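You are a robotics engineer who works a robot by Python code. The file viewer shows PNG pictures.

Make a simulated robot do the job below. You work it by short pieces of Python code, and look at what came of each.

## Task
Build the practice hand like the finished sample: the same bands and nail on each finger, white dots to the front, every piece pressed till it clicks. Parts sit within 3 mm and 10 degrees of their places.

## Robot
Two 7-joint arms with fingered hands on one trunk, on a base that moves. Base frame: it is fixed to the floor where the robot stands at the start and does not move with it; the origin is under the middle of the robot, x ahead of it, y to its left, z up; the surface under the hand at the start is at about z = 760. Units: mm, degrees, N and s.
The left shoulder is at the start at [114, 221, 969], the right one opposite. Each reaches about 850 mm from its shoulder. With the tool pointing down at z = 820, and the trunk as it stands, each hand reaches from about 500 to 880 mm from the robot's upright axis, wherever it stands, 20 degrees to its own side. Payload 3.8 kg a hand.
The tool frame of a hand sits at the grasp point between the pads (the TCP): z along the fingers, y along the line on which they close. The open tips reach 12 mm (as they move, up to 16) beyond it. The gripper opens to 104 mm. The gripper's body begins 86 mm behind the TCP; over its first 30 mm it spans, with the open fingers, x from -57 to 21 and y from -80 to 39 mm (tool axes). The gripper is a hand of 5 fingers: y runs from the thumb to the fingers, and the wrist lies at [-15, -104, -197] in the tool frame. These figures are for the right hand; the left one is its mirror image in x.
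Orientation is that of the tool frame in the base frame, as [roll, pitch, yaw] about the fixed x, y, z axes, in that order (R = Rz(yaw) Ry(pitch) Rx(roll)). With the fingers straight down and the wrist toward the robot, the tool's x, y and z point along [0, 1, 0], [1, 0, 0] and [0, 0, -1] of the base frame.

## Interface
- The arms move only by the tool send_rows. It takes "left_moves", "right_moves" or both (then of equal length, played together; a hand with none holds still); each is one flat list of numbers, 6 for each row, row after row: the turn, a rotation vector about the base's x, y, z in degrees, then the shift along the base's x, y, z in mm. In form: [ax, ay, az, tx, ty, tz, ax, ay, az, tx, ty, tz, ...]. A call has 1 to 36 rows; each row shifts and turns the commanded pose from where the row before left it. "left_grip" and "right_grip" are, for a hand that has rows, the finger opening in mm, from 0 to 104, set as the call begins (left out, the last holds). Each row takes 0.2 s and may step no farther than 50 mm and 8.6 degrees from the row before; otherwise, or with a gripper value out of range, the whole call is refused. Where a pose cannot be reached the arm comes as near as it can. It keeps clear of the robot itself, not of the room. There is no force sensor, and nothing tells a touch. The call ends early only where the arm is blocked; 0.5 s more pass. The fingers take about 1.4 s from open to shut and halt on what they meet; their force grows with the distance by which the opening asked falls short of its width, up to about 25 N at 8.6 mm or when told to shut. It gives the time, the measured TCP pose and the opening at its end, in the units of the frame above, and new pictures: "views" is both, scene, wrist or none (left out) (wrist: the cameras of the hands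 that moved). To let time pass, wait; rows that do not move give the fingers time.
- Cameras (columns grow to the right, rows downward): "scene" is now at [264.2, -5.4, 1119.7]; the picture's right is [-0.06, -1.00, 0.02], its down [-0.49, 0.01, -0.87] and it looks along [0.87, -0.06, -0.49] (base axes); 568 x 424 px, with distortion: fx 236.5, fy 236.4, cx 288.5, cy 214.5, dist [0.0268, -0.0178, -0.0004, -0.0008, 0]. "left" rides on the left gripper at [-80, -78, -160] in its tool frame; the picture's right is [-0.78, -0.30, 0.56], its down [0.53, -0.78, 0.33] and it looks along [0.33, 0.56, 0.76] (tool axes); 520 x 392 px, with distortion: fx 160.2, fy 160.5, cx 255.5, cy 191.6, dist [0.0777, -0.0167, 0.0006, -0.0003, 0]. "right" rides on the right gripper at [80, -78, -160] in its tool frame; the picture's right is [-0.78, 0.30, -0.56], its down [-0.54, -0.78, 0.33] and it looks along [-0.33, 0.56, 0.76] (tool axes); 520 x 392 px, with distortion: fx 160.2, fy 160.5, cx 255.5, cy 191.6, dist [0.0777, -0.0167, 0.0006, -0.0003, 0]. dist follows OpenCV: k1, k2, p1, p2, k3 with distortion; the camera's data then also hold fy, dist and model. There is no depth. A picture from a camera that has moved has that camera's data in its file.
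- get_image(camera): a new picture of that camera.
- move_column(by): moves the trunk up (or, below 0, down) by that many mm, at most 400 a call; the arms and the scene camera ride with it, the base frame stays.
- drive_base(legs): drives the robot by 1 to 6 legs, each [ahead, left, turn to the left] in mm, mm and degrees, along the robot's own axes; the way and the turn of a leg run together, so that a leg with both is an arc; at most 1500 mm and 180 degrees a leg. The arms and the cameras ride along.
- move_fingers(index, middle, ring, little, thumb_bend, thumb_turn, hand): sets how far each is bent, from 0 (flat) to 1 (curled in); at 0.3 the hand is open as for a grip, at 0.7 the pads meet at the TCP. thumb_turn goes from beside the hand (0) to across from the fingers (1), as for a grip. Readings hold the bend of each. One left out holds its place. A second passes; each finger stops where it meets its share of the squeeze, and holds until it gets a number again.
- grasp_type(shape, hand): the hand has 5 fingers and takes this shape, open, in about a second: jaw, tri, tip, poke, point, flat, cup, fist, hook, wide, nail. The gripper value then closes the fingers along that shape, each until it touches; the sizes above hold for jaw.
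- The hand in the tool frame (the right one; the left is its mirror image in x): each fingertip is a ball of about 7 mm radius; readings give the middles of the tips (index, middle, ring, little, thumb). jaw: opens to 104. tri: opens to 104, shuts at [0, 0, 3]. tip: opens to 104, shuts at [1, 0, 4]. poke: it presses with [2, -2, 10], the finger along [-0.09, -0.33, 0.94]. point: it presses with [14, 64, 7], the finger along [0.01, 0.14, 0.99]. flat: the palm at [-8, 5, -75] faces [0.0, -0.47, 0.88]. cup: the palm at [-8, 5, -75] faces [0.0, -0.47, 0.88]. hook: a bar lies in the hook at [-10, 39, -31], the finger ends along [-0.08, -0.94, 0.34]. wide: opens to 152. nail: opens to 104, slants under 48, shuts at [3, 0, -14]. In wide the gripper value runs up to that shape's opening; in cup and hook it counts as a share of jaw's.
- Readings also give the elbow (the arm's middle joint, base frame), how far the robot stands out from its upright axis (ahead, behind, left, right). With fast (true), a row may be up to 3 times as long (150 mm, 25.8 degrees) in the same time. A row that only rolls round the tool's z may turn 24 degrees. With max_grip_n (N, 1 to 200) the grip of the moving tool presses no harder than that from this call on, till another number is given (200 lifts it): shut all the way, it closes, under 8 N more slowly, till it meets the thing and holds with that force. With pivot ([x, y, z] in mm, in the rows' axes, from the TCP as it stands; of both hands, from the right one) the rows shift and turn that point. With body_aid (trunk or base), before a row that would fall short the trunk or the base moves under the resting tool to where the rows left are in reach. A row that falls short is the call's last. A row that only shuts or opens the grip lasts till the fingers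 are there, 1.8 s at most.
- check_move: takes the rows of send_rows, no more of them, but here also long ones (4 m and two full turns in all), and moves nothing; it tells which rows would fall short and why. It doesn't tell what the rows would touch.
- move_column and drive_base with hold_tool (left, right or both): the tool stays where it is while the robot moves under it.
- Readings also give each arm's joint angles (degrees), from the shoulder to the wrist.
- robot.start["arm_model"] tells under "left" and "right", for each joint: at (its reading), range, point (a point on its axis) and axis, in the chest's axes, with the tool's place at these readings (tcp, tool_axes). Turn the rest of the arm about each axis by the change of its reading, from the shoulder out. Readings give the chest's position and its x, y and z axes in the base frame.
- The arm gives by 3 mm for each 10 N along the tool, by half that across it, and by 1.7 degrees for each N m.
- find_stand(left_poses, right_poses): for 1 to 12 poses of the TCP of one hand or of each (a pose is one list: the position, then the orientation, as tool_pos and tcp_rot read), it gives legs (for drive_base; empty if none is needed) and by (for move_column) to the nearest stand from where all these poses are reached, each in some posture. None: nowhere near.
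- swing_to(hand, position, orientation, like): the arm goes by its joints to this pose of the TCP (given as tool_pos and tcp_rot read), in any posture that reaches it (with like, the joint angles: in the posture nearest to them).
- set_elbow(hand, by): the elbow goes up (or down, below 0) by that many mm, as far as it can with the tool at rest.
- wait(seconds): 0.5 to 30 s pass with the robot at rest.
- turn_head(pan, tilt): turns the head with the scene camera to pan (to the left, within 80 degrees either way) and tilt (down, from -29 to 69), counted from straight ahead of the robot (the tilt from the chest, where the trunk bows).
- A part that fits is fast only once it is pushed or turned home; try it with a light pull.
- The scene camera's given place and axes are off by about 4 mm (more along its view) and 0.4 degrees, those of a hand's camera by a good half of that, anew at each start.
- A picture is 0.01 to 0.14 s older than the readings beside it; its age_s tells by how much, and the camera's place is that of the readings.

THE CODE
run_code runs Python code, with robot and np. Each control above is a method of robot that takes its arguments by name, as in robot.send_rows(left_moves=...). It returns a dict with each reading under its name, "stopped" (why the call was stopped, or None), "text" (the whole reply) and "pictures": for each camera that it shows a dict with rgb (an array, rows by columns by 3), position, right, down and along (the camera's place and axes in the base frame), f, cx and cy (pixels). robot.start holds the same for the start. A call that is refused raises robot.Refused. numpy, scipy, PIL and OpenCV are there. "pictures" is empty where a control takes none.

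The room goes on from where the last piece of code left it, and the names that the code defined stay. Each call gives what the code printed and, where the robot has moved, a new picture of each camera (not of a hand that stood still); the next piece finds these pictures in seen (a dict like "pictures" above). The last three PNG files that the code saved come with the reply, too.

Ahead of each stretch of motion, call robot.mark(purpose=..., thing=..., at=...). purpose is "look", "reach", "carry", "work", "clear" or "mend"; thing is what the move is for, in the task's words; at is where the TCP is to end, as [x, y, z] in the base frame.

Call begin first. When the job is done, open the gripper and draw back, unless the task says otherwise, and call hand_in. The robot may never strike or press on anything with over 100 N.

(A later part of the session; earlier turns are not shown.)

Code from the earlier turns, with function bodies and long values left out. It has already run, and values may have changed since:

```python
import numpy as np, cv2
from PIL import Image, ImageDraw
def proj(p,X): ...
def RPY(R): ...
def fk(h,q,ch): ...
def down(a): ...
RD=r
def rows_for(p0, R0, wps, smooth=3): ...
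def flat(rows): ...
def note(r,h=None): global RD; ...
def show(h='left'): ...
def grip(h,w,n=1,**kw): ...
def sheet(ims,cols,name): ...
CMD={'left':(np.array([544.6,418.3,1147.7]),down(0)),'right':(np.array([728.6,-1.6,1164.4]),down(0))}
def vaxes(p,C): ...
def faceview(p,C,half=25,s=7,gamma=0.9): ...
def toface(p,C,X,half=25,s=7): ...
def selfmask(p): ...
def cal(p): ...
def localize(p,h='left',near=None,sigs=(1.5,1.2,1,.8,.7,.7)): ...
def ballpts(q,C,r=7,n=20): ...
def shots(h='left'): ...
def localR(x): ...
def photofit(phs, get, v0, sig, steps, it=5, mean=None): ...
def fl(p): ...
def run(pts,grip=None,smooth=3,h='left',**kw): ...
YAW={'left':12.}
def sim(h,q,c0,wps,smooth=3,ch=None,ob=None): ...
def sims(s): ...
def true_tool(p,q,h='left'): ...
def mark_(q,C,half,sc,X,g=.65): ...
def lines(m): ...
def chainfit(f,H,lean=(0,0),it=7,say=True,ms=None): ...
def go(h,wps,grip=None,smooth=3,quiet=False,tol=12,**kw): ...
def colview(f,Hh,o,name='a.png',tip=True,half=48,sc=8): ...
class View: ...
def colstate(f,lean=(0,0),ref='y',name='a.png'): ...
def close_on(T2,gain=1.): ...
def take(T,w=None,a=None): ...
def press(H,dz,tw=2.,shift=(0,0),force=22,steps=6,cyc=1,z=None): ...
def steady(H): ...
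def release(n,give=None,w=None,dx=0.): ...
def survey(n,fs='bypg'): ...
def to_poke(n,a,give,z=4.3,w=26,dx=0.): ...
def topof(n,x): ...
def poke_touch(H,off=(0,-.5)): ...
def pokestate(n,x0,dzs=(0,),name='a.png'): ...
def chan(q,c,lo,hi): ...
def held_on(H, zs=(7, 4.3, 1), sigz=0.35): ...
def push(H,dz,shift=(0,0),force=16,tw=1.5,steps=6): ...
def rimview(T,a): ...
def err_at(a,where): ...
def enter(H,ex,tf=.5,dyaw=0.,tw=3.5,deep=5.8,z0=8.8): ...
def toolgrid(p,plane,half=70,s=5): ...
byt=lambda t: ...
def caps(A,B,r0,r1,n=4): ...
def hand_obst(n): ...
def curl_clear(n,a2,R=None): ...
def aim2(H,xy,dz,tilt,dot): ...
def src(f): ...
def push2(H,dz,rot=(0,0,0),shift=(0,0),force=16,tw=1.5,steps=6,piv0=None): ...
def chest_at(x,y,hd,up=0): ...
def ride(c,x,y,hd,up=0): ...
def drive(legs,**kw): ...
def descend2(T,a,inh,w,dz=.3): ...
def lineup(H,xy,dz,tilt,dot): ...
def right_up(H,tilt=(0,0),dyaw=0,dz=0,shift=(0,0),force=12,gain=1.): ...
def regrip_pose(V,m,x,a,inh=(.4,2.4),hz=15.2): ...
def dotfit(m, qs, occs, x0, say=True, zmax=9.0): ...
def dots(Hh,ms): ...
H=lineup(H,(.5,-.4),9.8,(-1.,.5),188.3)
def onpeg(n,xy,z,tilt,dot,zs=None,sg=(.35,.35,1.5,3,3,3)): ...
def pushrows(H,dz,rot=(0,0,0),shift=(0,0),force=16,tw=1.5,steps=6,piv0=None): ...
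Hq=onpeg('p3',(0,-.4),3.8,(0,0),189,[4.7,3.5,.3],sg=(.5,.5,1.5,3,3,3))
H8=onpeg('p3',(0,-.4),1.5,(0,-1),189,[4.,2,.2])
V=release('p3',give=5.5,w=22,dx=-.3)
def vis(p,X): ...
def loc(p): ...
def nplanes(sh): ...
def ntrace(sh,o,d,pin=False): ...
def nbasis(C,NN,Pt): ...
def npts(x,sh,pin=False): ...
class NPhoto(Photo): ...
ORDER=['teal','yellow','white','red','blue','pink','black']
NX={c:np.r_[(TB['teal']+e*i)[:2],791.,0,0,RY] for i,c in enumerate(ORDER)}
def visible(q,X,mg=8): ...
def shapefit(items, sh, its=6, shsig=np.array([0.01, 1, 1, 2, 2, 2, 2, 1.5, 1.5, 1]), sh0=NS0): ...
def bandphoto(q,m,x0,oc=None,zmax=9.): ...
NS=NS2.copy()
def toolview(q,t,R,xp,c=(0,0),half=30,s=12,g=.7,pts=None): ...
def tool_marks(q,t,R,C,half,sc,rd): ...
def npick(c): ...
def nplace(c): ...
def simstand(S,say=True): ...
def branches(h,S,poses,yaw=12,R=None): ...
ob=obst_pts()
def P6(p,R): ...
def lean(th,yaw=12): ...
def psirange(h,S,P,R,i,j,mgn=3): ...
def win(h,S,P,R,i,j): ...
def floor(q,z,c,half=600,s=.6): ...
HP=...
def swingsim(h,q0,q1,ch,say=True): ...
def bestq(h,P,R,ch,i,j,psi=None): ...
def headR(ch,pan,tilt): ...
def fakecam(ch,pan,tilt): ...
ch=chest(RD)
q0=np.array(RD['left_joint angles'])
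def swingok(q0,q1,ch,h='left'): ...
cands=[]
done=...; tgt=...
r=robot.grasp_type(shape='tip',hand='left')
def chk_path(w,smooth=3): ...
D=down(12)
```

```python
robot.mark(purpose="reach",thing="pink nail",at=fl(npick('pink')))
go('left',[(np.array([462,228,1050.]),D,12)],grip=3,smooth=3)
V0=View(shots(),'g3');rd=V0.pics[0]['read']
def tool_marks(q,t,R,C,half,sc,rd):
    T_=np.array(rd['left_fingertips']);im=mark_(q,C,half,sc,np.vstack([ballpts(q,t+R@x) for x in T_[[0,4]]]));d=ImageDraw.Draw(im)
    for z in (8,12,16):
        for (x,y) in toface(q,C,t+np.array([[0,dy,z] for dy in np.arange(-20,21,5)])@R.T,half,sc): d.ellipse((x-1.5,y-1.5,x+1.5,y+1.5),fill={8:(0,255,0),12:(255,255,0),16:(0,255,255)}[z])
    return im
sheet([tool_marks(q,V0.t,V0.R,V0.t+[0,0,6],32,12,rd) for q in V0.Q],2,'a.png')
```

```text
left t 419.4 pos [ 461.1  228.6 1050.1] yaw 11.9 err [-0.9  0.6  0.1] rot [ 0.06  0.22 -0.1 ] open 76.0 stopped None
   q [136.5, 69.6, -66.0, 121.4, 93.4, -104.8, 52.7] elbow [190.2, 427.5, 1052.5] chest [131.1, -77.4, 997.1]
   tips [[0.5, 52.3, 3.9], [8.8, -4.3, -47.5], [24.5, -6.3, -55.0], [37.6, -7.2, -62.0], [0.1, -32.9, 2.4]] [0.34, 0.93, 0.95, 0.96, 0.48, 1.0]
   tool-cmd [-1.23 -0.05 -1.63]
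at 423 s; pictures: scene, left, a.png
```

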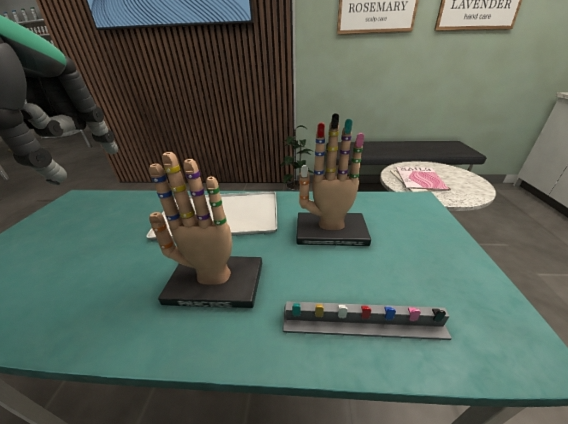

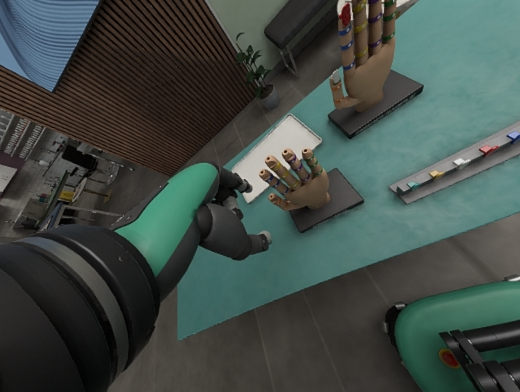

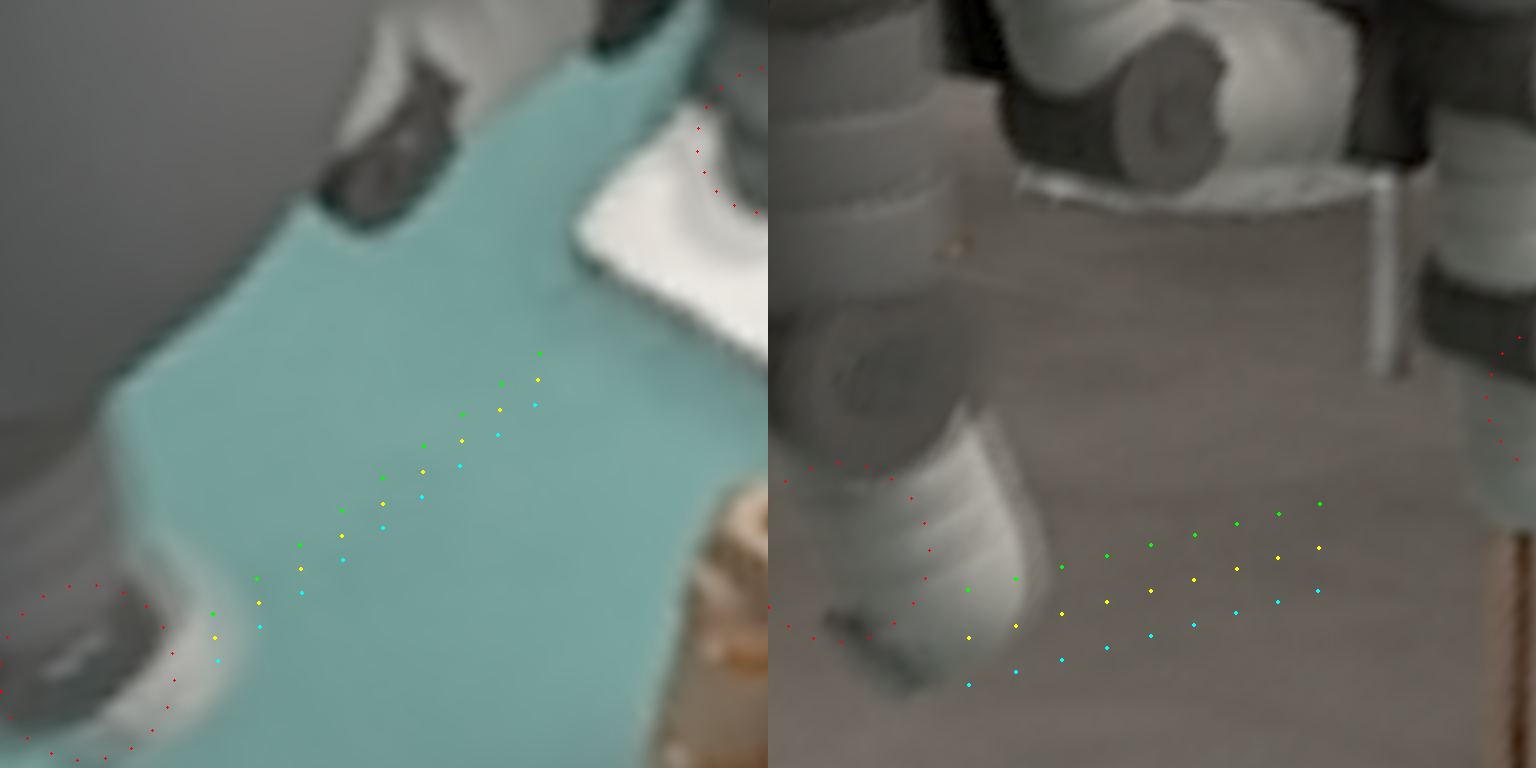

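```python
r=robot.wait(seconds=1.);note(r,'left');show();print(r['text'])
```

```text
left t 425.9 pos [ 461.1  228.7 1050.1] yaw 11.9 err [-0.9  0.7  0.1] rot [ 0.06  0.22 -0.1 ] open 34.3 stopped None
   q [136.5, 69.7, -66.0, 121.4, 93.5, -104.8, 52.7] elbow [190.2, 427.5, 1052.5] chest [131.2, -77.5, 997.1]
   tips [[0.0, 38.2, 3.2], [8.8, -4.3, -47.5], [24.5, -6.3, -55.0], [35.3, -7.9, -61.8], [-0.3, -9.5, 2.5]] [0.46, 0.93, 0.95, 0.96, 0.69, 1.0]
clock: 425.9
left_tool_pos: [461.1, 228.7, 1050.1]
left_tcp_rot: [-179.8, -0.1, 101.9]
left_opening: 34.3
left_shape: tip
left_bend: [0.46, 0.93, 0.95, 0.96, 0.69, 1.0]
left_fingertips: [[0.0, 38.2, 3.2], [8.8, -4.3, -47.5], [24.5, -6.3, -55.0], [35.3, -7.9, -61.8], [-0.3, -9.5, 2.5]]
left_joint angles: [136.5, 69.7, -66.0, 121.4, 93.5, -104.8, 52.7]
left_elbow: [190.2, 427.5, 1052.5]
right_tool_pos: [606.2, -448.3, 1097.7]
right_tcp_rot: [-179.9, 0.0, 100.1]
right_opening: 103.8
right_shape: jaw
right_bend: [0.3, 0.3, 0.3, 0.3, 0.3, 0.97]
right_fingertips: [[5.7, 57.9, 3.2], [-11.3, 59.1, 4.2], [-28.3, 58.9, 0.2], [-42.8, 57.5, -18.4], [-0.8, -59.4, 1.9]]
right_joint angles: [125.8, 77.3, -50.0, 92.3, -94.1, 109.1, -167.4]
right_elbow: [332.4, -551.0, 1026.4]
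trunk travel left (down, up): [-87.0, 370.0]
robot x, y, heading: [65.8, -89.3, 10.2]
stands out: [551.0, 358.0, 558.0, 563.0]
chest position: [131.2, -77.5, 997.1]
chest axes: [[0.9231, 0.1638, -0.3478], [-0.1747, 0.9846, 0.0], [0.3425, 0.0607, 0.9376]]
head pan, tilt: [6.0, 14.0]
at 426 s; pictures: scene, left
```

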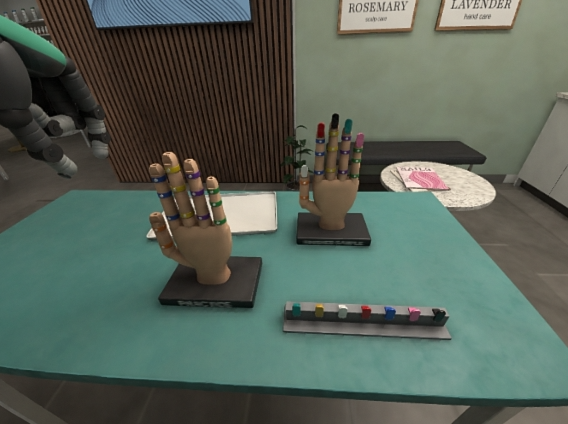

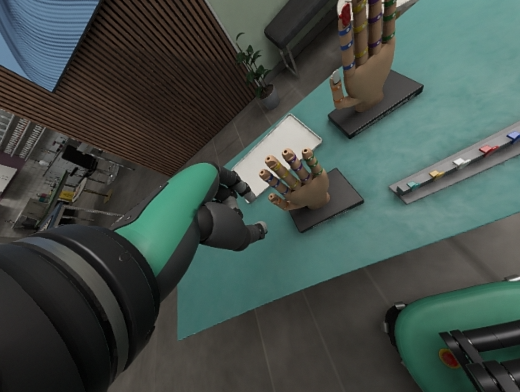

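```python
r=robot.wait(seconds=2.5);note(r,'left');show()
```

```text
left t 430.1 pos [ 461.1  228.7 1050.1] yaw 11.9 err [-0.9  0.7  0.1] rot [ 0.06  0.22 -0.1 ] open 3.0 stopped None
   q [136.5, 69.7, -66.0, 121.4, 93.5, -104.8, 52.7] elbow [190.2, 427.5, 1052.5] chest [131.2, -77.5, 997.1]
   tips [[-1.1, 9.4, 4.5], [8.8, -4.3, -47.5], [25.8, -7.1, -55.5], [35.9, -8.0, -60.8], [-0.3, -9.5, 2.5]] [0.67, 0.93, 0.95, 0.96, 0.68, 1.0]
at 430 s; pictures: scene, left
```

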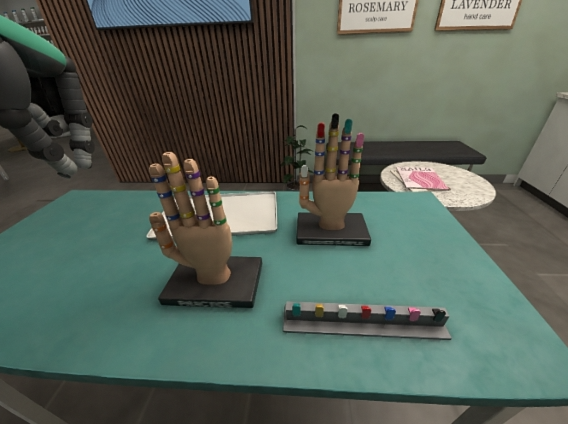

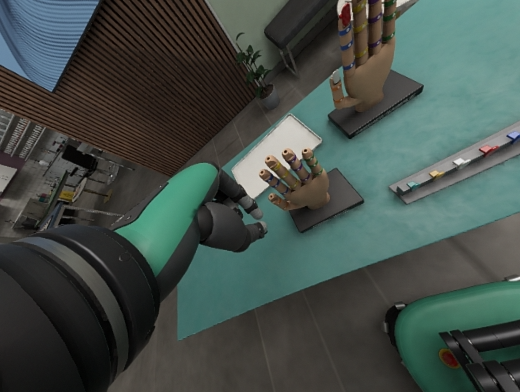

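```python
V0=View(shots(),'g3');rd=V0.pics[0]['read']
sheet([tool_marks(q,V0.t,V0.R,V0.t+[0,0,4],32,12,rd) for q in V0.Q],2,'a.png')
sheet([toolview(V0.Q[1],V0.t,V0.R,0,(0,0),30,12,pts=np.array(rd['left_fingertips'])[[0,4]]),faceview(V0.Q[1],V0.t+[0,0,30],60,6)],2,'b.png')
```

```text
tool-cmd [-1.25  0.01 -1.69]
at 430 s; pictures: a.png, b.png
```

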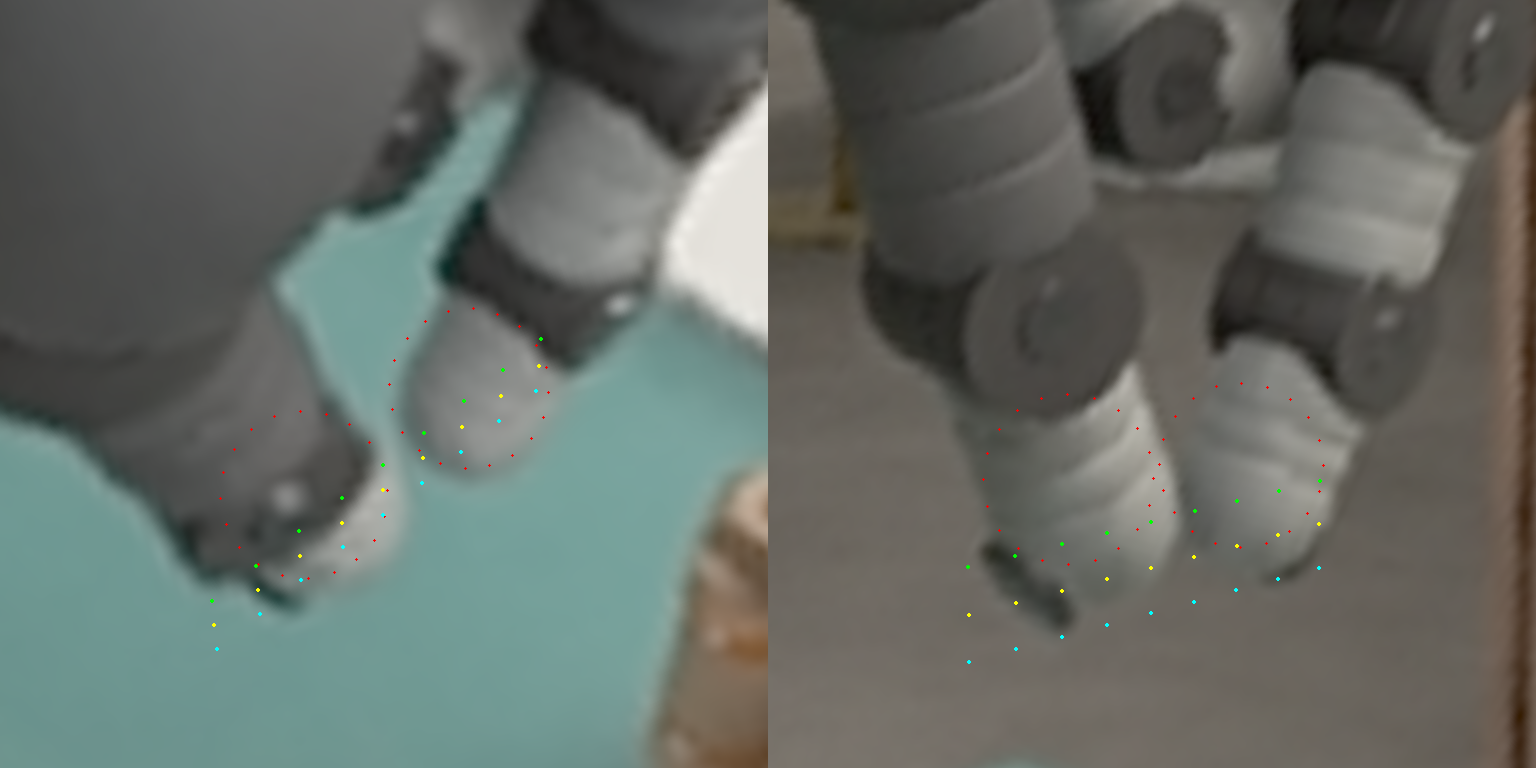

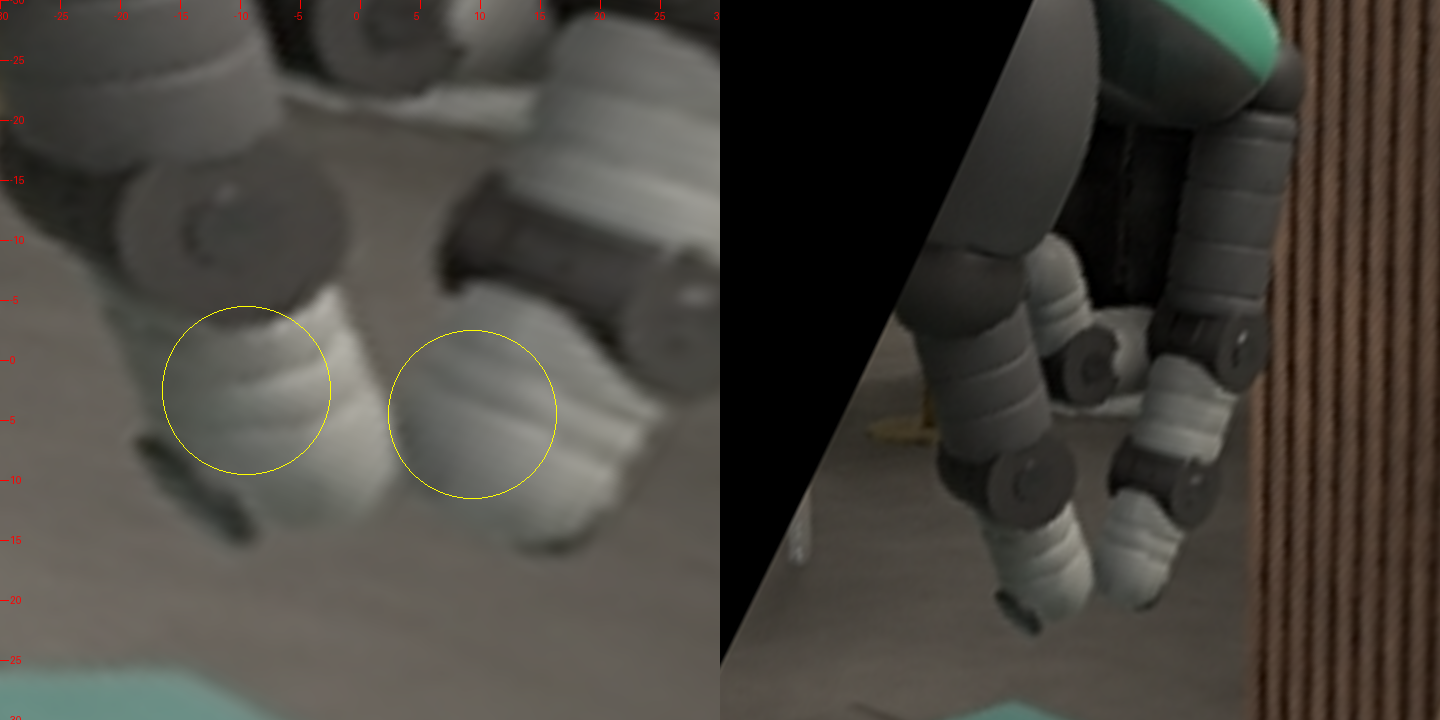

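```python
ONRACK=list(ORDER)
def rackx(v,c): 
    i=ORDER.index(c)-3;a=np.radians(v[3]-270);return np.r_[v[0]+i*v[4]*np.cos(a),v[1]+i*v[4]*np.sin(a),v[2],0,0,v[3]]
def fballs(t,R,rd):
    T_=np.array(rd['left_fingertips']);o=[]
    for j,ch_ in((4,[(3.2,3.5,7.3),(1,-3,8.3),(-3,-11,10.5),(-6,-19,11),(-10,-28,12),(-16,-42,15),(-24,-57,20),(-1.5,9.5,3.8)]),(0,[(0.5,2.5,6.8),(3.5,-3,7.5),(7,-10,9),(11,-18,8.5),(16,-28,9.5),(20,-45,9.5),(3.5,8.5,3.3)])):
        for dy,dz,r_ in ch_: o.append((*(t+R@(T_[j]+[0,dy,dz])),r_))
    return o
def rackfit(Qs,occs,v0,sig,cs=None,it=7):
    phs=[];cc=[]
    for q,oc in zip(Qs,occs):
        for c in cs or ONRACK:
            x=rackx(v0,c)
            if not visible(q,x[:3],10): continue
            if q['cam']=='left' and selfmask(q)[tuple(np.round(proj(q,x[None,:3])[0][::-1]).astype(int))]==0: continue
            ph=NPhoto(q,x,NS,oc)
            if ph.m.sum()>60: phs.append(ph);cc.append(c)
    v,sd,c_=photofit(phs,lambda v,k:(rackx(v,cc[k]),NS,None),v0,sig,[.3,.3,.4,.15,.1],it);return v,sd,phs,cc
RK=np.r_[NX['red'][:2],791.,191.8,36.1]
for nme,Vv in(('V0',V0),('V',V),('H8',H8),('Hq',Hq),('H',H)):
    v=RK
    for rep in range(2): v,sd,phs,cc=rackfit(Vv.Q,[None,None],v,(3,3,3,.5,.2))
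    print(nme,v,sd,len(phs),round(sum(p.cost for p in phs)/sum(p.m.sum() for p in phs),2))
    if nme=='V0': sheet([i for p,c in zip(phs,cc) for i in p.pics(rackx(v,c)[:3],20,5)],8,'a.png')
```

```text
V0 [549.1  -84.07 793.03 192.    35.83] [0.05 0.04 0.08 0.02 0.01] 11 0.75
V [549.87 -84.56 790.48 191.75  36.04] [0.03 0.04 0.06 0.02 0.01] 13 0.99
H8 [549.87 -84.42 790.54 191.8   36.01] [0.03 0.04 0.06 0.02 0.01] 12 1.0
Hq [549.68 -84.55 790.36 191.73  36.  ] [0.03 0.03 0.06 0.02 0.01] 12 1.01
H [549.14 -84.52 791.46 191.62  36.23] [0.03 0.04 0.06 0.01 0.01] 13 1.24
at 430 s; pictures: a.png
```

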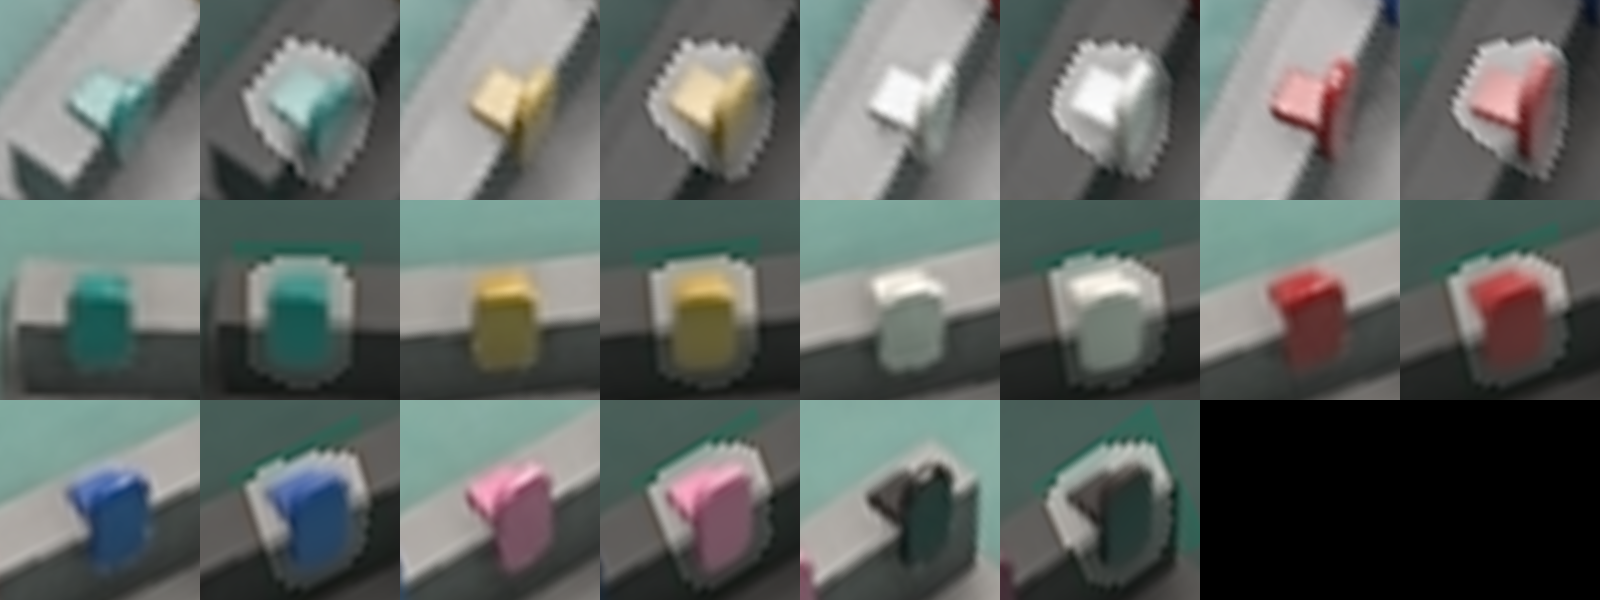

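```python
RK=np.array([549.7,-84.5,790.6,191.8,36.0]);NY=11.8
NGZ=17.3;NINH=np.array([.4,1.2])
def ngrasp(x,R,gz=None): return x[:3]+localR(x)@np.array([NS[0]+NS[1]/2,0,NGZ if gz is None else gz])-R@np.r_[NINH,0]
c='pink';g=ngrasp(rackx(RK,c),down(NY))+[1.2,0,1.5]
run([(np.array([515,95,1050.]),NY,45),(g+[-5,8,75],NY,45),(g+[0,0,20],NY,18)],grip=16)
class AtRack:
    def __init__(s,c,pics=None):
        s.c=c;s.pics=pics or shots();s.Q=[localize(p)[1] for p in s.pics];s.t,s.R=true_tool(s.pics[0],s.Q[0]);s.cmd=s.pics[0]['cmd']['left'];rd=s.pics[0]['read'];oc=fballs(s.t,s.R,rd);s.oc=oc
        v=RK.copy()
        for rep in range(2): v,sd,phs,cc=rackfit(s.Q[:1],[oc],v,(2,2,2,.25,.005))
        s.rk=v;print('   rack in the hand camera',v[:4]-RK[:4],sd[:3],cc,'tool-cmd',s.t-s.cmd[0])
        x0=rackx(v,c);s.phs=[NPhoto(s.Q[0],x0,NS,oc)];s.x,sd,cs=photofit(s.phs,lambda v,k:(v,NS,None),x0,(.6,.6,.3,1.5,1.5,3),[.3,.3,.4,1,1,2],8)
        s.inhand=(s.R.T@(s.x[:3]-s.t),s.R.T@localR(s.x));s.e=s.R.T@(ngrasp(s.x,s.R)-s.t)
        print('  ',c,'against the rack',s.x-x0,'sd',sd,'cost %.2f'%(cs/s.phs[0].m.sum()),'| way to the grasp (tool axes)',s.e)
    def pic(s,name='a.png',half=32,sc=12): sheet([mark_(q,s.x[:3]+[0,0,8],half,sc,npts(s.x,NS)) for q in s.Q],2,name)
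A1=AtRack(c);A1.pic()
```

```text
15 rows: every row is in reach | model: arm clearance 92, ik err 0.2, lowest elbow 1050, margin 10, max step 8, q end [125.  -1. -94.  99.  67. -91. 102.] elbow [ 414.  162. 1054.]
left t 433.6 pos [ 556.4 -157.   828.9] yaw 11.8 err [-0.64  0.18 -0.5 ] rot [0.1  0.02 0.  ] open 15.8 stopped None
   q [128.1, -0.9, -93.5, 99.3, 69.7, -91.3, 102.3] elbow [414.6, 163.3, 1052.8] chest [136.3, -76.3, 987.8]
   tips [[0.1, 14.9, 4.0], [8.8, -4.3, -47.5], [25.8, -7.1, -55.5], [35.9, -8.0, -60.8], [0.3, -16.6, 3.0]] [0.63, 0.93, 0.95, 0.96, 0.64, 1.0]
   rack in the hand camera [ 0.63  1.67 -1.79  0.19] [0.31 0.18 0.47] ['black'] tool-cmd [-2.05  0.51  0.52]
   pink against the rack [ 0.21  0.37 -0.02 -0.07 -0.12 -0.77] sd [0.2  0.27 0.27 0.63 1.04 1.03] cost 0.79 | way to the grasp (tool axes) [ 1.17  2.18 23.85]
at 434 s; pictures: scene, left, a.png
```

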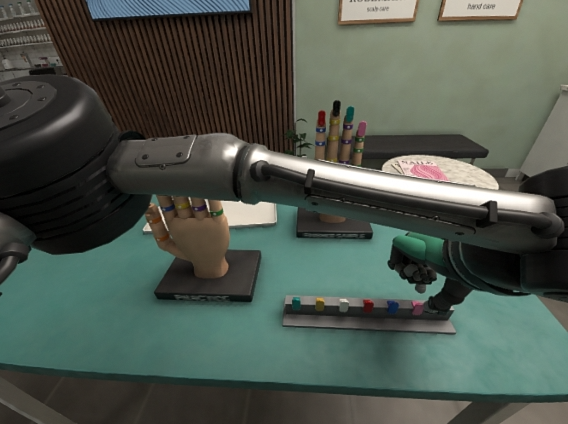

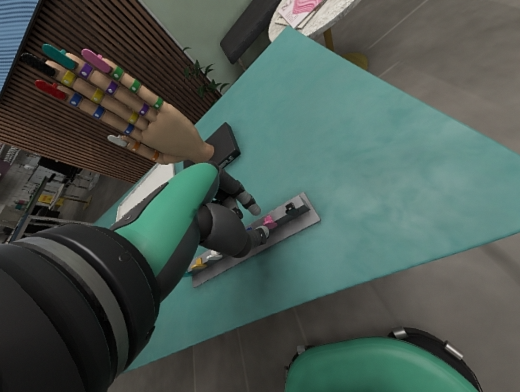

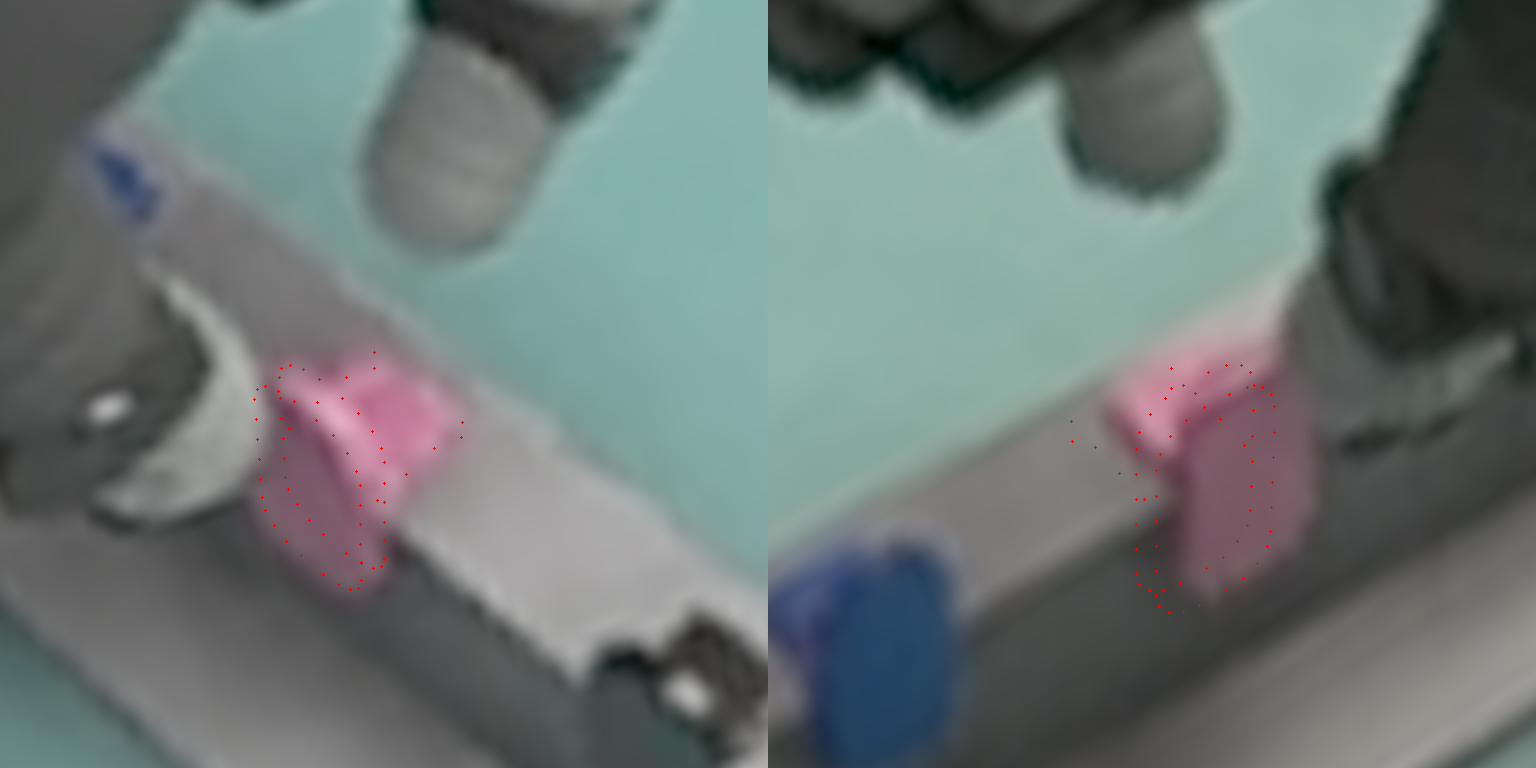

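```python
def shifted(q,d): q=dict(q);q['position']=q['position']+d;return q
def on_rack(q,oc=None,cs=None):
    v=RK.copy()
    for rep in range(2): v,sd,phs,cc=rackfit([q],[oc],v,(3,3,3,.01,.001),cs=cs)
    print('   ',q['cam'],'rack seen off by',v[:3]-RK[:3],sd[:3],len(phs),round(sum(p.cost for p in phs)/sum(p.m.sum() for p in phs),2));return shifted(q,RK[:3]-v[:3])
qs=on_rack(cal(A1.pics[1]),cs=['teal','yellow','white','red','blue','pink'])
ql=cal(A1.pics[0]);t,R=true_tool(A1.pics[0],ql);rd=A1.pics[0]['read'];x0=rackx(RK,'pink')
ph=NPhoto(ql,x0,NS,fballs(t,R,rd));w,sd,cs=photofit([ph],lambda v,k:(np.r_[v,x0[2:]],NS,None),x0[:2],(3,3),[.3,.3],10);print(w-x0[:2],t-rd['left_tool_pos'])
ry=x0[:3]-ql['position'];ry/=-ry[2];ims=[]
for dz in (-3,-1,1):
    d=np.r_[x0[:2]-w,0]-ry*dz;print(dz,d,R.T@(ngrasp(x0,R)-t-d))
    ims.append(tool_marks(qs,t+d,R,t+[0,0,-8],22,12,rd))
sheet(ims+[tool_marks(V0.Q[1],V0.t,V0.R,V0.t+[0,0,-4],22,12,V0.pics[0]['read']),tool_marks(ql,t,R,t+[0,0,-4],22,12,rd),tool_marks(V0.Q[0],V0.t,V0.R,V0.t+[0,0,-4],22,12,V0.pics[0]['read'])],3,'a.png')
```

```text
scene rack seen off by [ 0.38 -0.02  1.59] [0.15 0.05 0.21] 6 0.46
[0.36 1.25] [-1.4   0.33  1.02]
-3 [ 0.71  0.24 -3.  ] [-0.78 -0.02 19.02]
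-1 [-0.   -0.76 -1.  ] [ 0.04  0.88 21.02]
1 [-0.71 -1.75  1.  ] [ 0.86  1.78 23.02]
at 434 s; pictures: a.png
```

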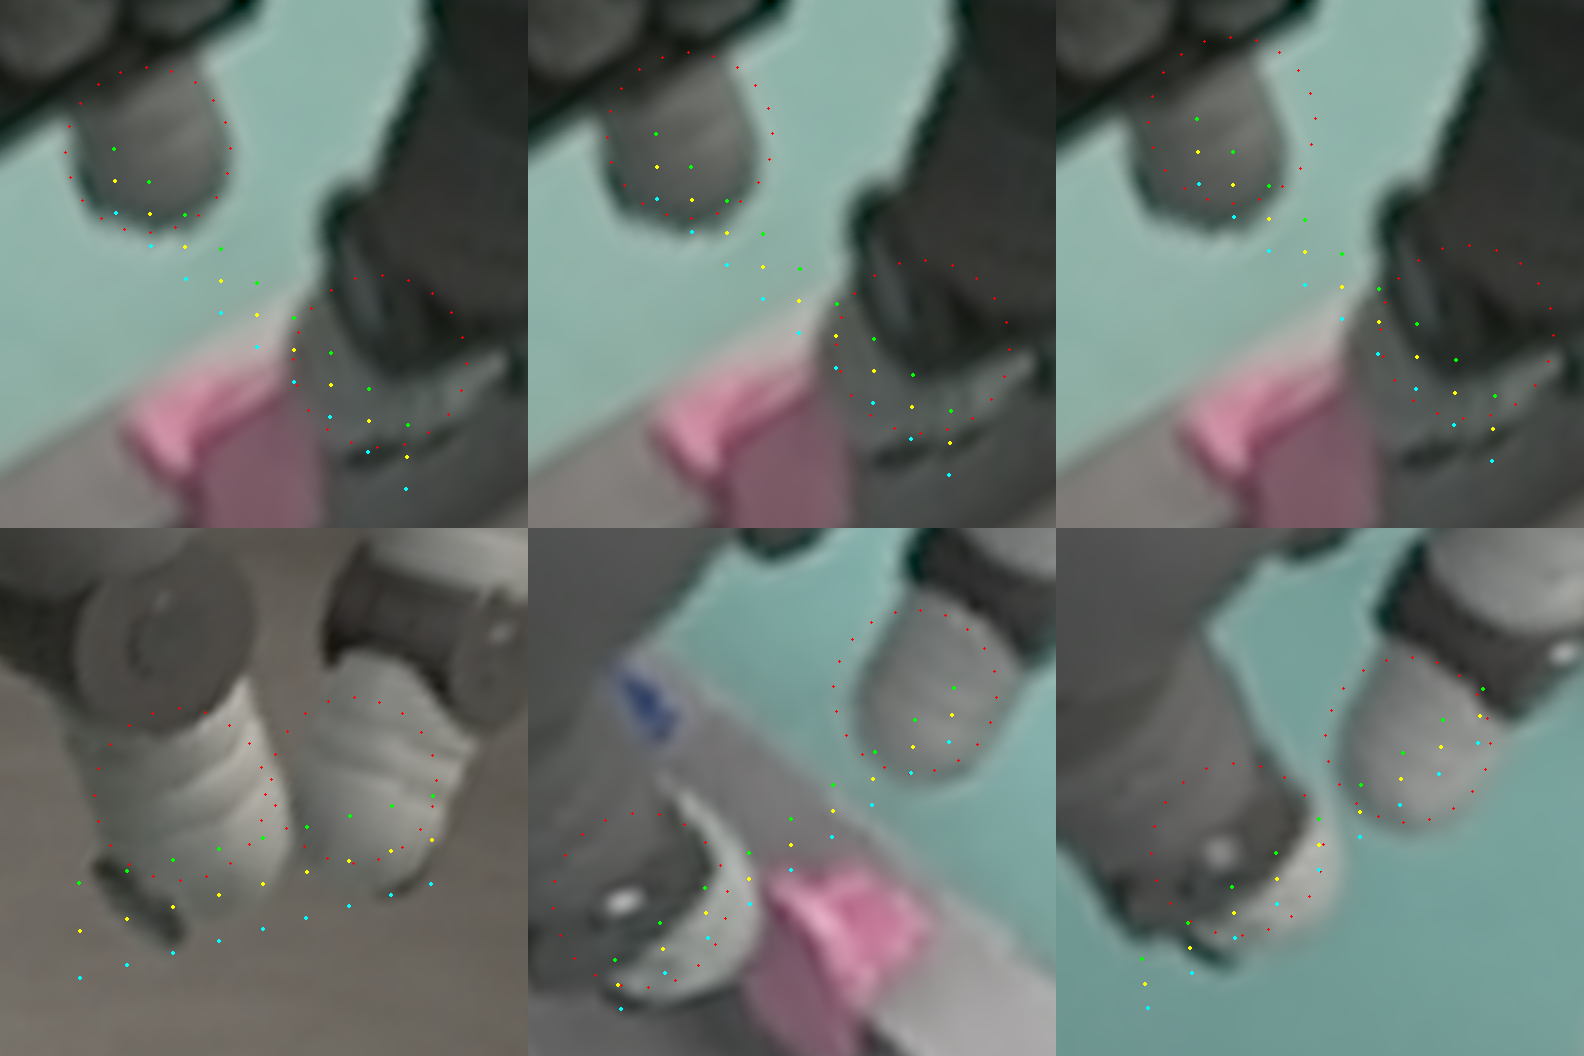

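```python
p0,R0=CMD['left'];run([(p0+R0@np.array([-.4,.4,8]),NY,6),(p0+R0@np.array([-.4,.4,20.]),NY,6)],smooth=2,grip=13)
def rackview(c,dz=-2.,pics=None,name='a.png'):
    pics=pics or shots();qs=on_rack(cal(pics[1]),cs=[k for k in ONRACK if k!=c and ORDER.index(k)<=ORDER.index(c)+(0 if ORDER.index(c)>2 else 9) and k!='black' or (k in ONRACK and ORDER.index(k)>ORDER.index(c)+1 and k!='black')])
    ql=cal(pics[0]);t,R=true_tool(pics[0],ql);rd=pics[0]['read'];x0=rackx(RK,c);zt=rd['left_tool_pos'][2]-1.;ql=shifted(ql,[0,0,zt-t[2]]);t[2]=zt
    for rep in range(2):
        ph=NPhoto(ql,x0,NS,fballs(t,R,rd));w,sd,cs=photofit([ph],lambda v,k:(np.r_[v,x0[2:]],NS,None),x0[:2],(2,2),[.3,.3],10);d=np.r_[x0[:2]-w,0];ql=shifted(ql,d);t=t+d
    e=R.T@(ngrasp(x0,R)-t);print('  ',c,'way to the grasp (tool axes)',e,'sd',sd,'cost %.2f'%(cs/ph.m.sum()),'tool-reading',t-rd['left_tool_pos'])
    T_=np.array(rd['left_fingertips']);ims=[]
    for q in(ql,qs):
        P=[]
        for X,r_ in((t+R@(T_[0]+[.4,1.2,2.3]),6.3),(t+R@(T_[4]+[.4,2.8,3.3]),7.3)):
            dd,rr,uu,_=vaxes(q,X);a_=np.linspace(0,6.28,24)[:,None];P.append(X+r_*(np.cos(a_)*rr+np.sin(a_)*uu))
        ims.append(mark_(q,x0[:3]+[-7,-1.5,8],30,12,np.vstack(P+[npts(x0,NS)])))
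    sheet(ims,2,name);return dict(e=e,t=t,R=R,Q=[ql,qs],pics=pics,x=x0)
A2=rackview('pink')
```

```text
5 rows: every row is in reach | model: arm clearance 87, ik err 0.0, lowest elbow 1047, margin 22, max step 1, q end [126.  -1. -96.  99.  68. -90. 104.] elbow [ 418.  161. 1047.]
left t 434.9 pos [ 557.9 -157.3  810.2] yaw 11.8 err [0.38 0.19 0.8 ] rot [0.1  0.02 0.  ] open 13.8 stopped None
   q [126.3, -1.2, -95.4, 99.5, 67.8, -90.2, 103.3] elbow [419.8, 161.8, 1046.8] chest [136.2, -76.4, 987.8]
   tips [[-0.7, 14.0, 3.6], [8.8, -4.3, -47.5], [25.8, -7.1, -55.5], [36.2, -8.3, -60.8], [0.0, -14.8, 3.0]] [0.65, 0.93, 0.95, 0.96, 0.66, 1.0]
    scene rack seen off by [ 0.31 -0.02  1.79] [0.2  0.06 0.27] 5 0.48
   pink way to the grasp (tool axes) [ 1.06 -0.42  1.3 ] sd [0.07 0.11] cost 0.97 tool-reading [-1.43 -0.83 -1.  ]
at 435 s; pictures: scene, left, a.png
```

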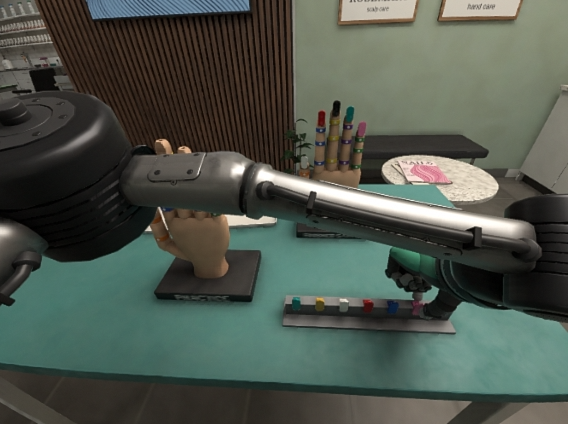

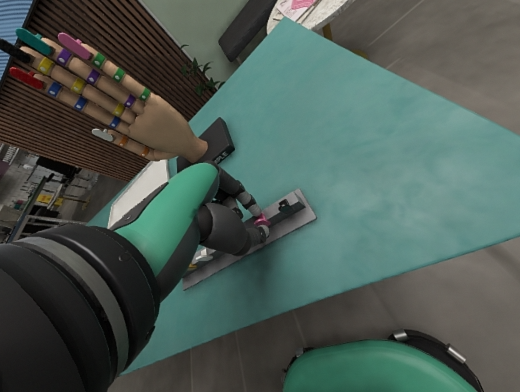

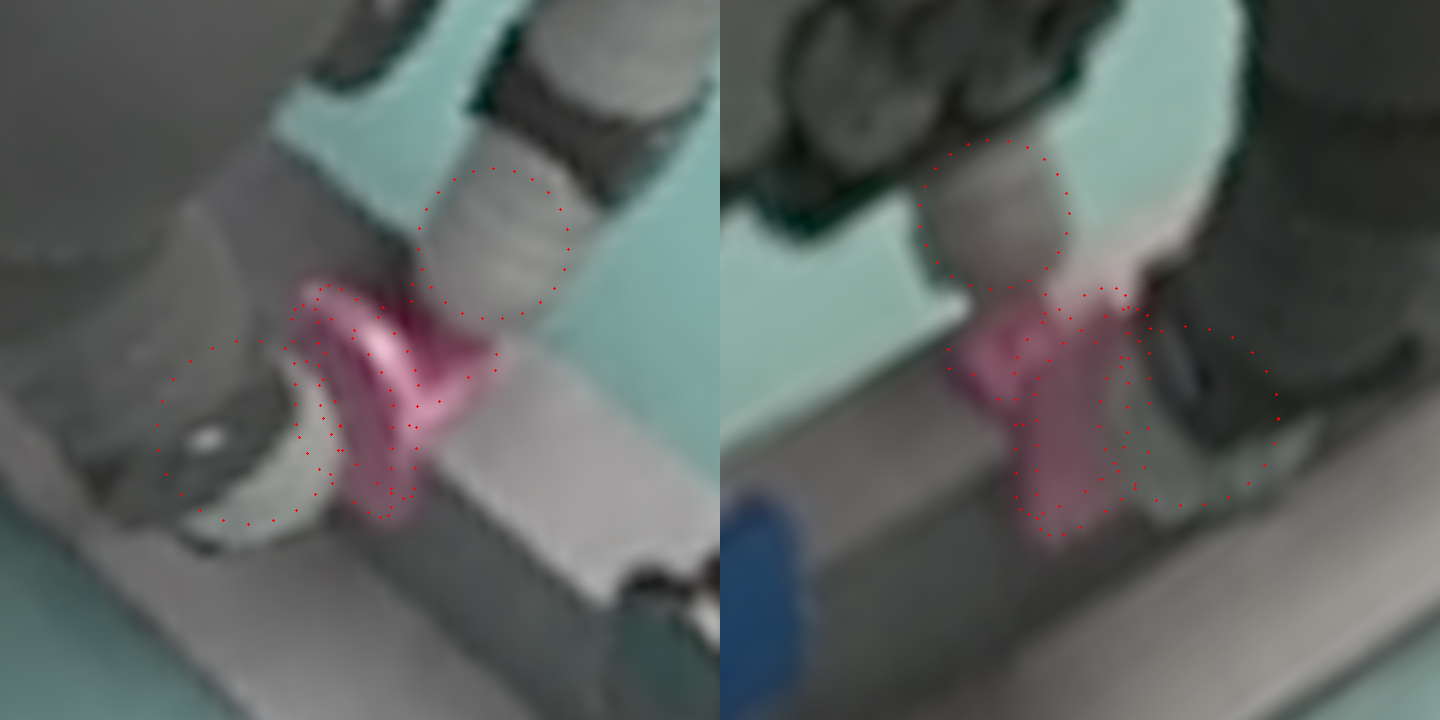

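```python
p0,R0=CMD['left'];go('left',[(p0+R0@np.array([.8,-.3,1.2]),R0,3)],smooth=1)
grip('left',0,max_grip_n=8)
A3=rackview('pink')
```

```text
left t 435.4 pos [ 556.9 -156.7  809.1] yaw 11.7 err [-0.16  0.07  0.9 ] rot [ 0.1   0.02 -0.1 ] open 13.8 stopped None
   q [126.2, -1.1, -95.5, 99.8, 67.6, -90.2, 103.6] elbow [417.4, 165.2, 1045.7] chest [136.2, -76.4, 987.8]
   tips [[-0.7, 14.0, 3.6], [8.8, -4.3, -47.5], [25.8, -7.1, -55.5], [36.2, -8.3, -60.8], [0.0, -14.8, 3.0]] [0.65, 0.93, 0.95, 0.96, 0.66, 1.0]
left t 436.3 pos [ 559.  -156.4  808.5] yaw 11.8 err [1.94 0.37 0.3 ] rot [ 0.12 -0.08 -0.  ] open 2.2 stopped None
   q [126.2, -1.1, -95.5, 99.7, 67.5, -90.2, 103.5] elbow [417.4, 165.2, 1045.7] chest [136.3, -76.3, 987.8]
   tips [[-2.2, 10.7, 5.3], [8.7, -3.1, -48.3], [25.2, -7.3, -57.7], [36.4, -7.8, -62.9], [0.9, -7.7, 2.7]] [0.66, 0.94, 0.96, 0.97, 0.69, 1.0]
    scene rack seen off by [0.35 0.06 1.76] [0.21 0.06 0.29] 5 0.47
   pink way to the grasp (tool axes) [ 0.15  0.39 -0.4 ] sd [0.21 0.25] cost 1.03 tool-reading [-3.51 -1.01 -1.  ]
at 436 s; pictures: scene, left, a.png
```

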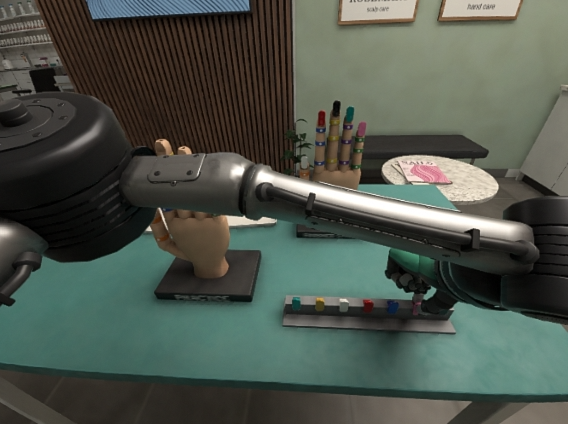

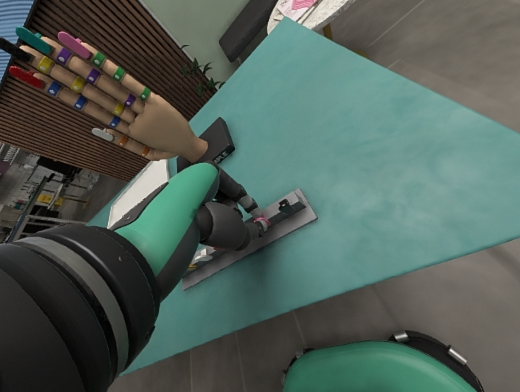

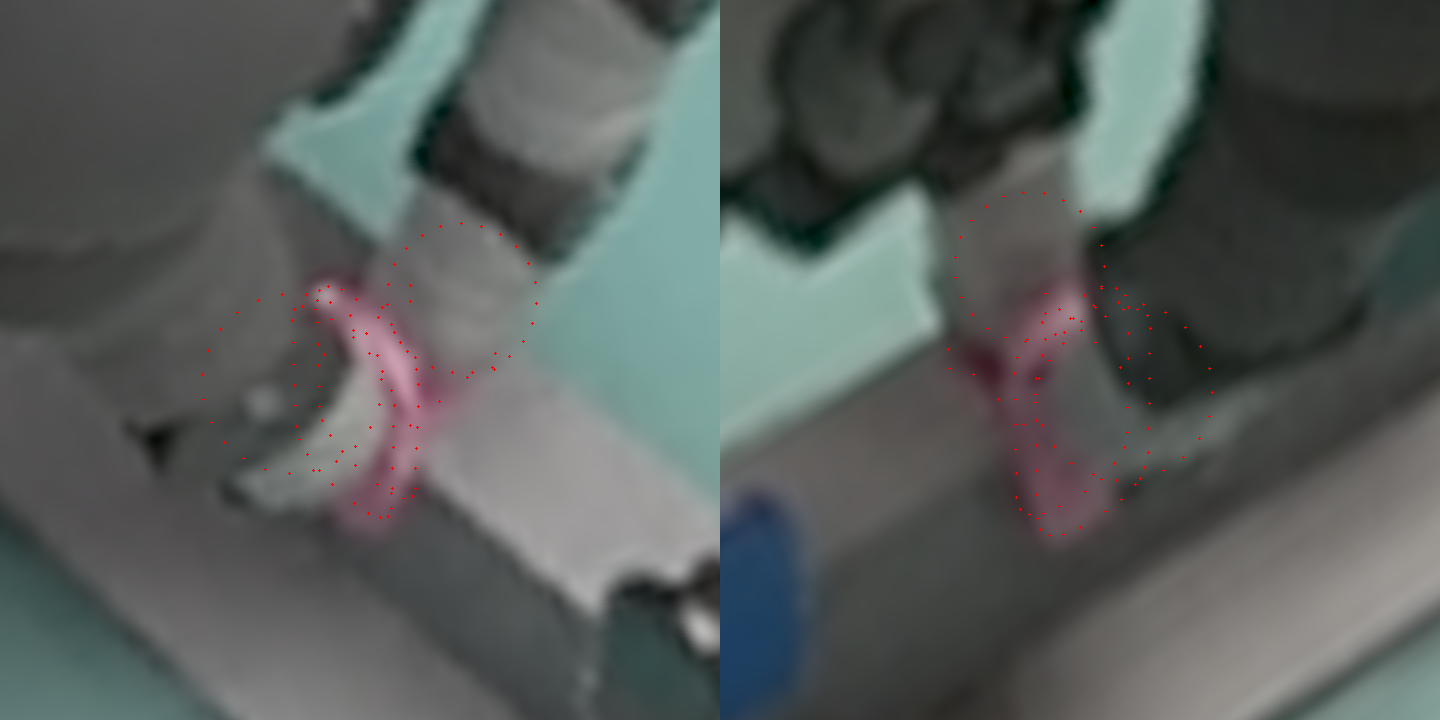

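```python
robot.mark(purpose="carry",thing="pink nail",at=fl(nplace('pink')))
p0,R0=CMD['left'];run([(p0+[0,0,9],NY,4),(p0+[0,0,30],NY,10)],smooth=2);ONRACK.remove('pink')
pics=shots();qs=on_rack(cal(pics[1]),cs=['teal','yellow','white','red','blue']);ql=cal(pics[0]);t,R=true_tool(pics[0],ql)
sheet([faceview(q,t+[0,0,-12],30,12,.7) for q in(ql,qs)],2,'a.png')
```

```text
6 rows: every row is in reach | model: arm clearance 86, ik err 0.1, lowest elbow 1045, margin 22, max step 1, q end [128.  -1. -93.  99.  70. -92. 101.] elbow [ 415.  163. 1057.]
left t 437.9 pos [ 556.9 -156.1  838. ] yaw 11.8 err [-0.16  0.67 -0.2 ] rot [0.1  0.02 0.  ] open 0.6 stopped None
   q [128.0, -0.8, -92.2, 98.9, 69.8, -92.4, 101.3] elbow [417.8, 163.2, 1058.0] chest [136.1, -76.4, 987.8]
   tips [[-2.2, 10.7, 5.3], [9.2, -1.3, -59.2], [24.9, -3.4, -65.8], [37.5, -5.3, -71.2], [-1.6, -6.3, 1.6]] [0.66, 1.0, 1.0, 1.0, 0.71, 1.0]
    scene rack seen off by [ 0.48 -0.08  1.55] [0.16 0.05 0.23] 5 0.47
at 438 s; pictures: scene, left, a.png
```

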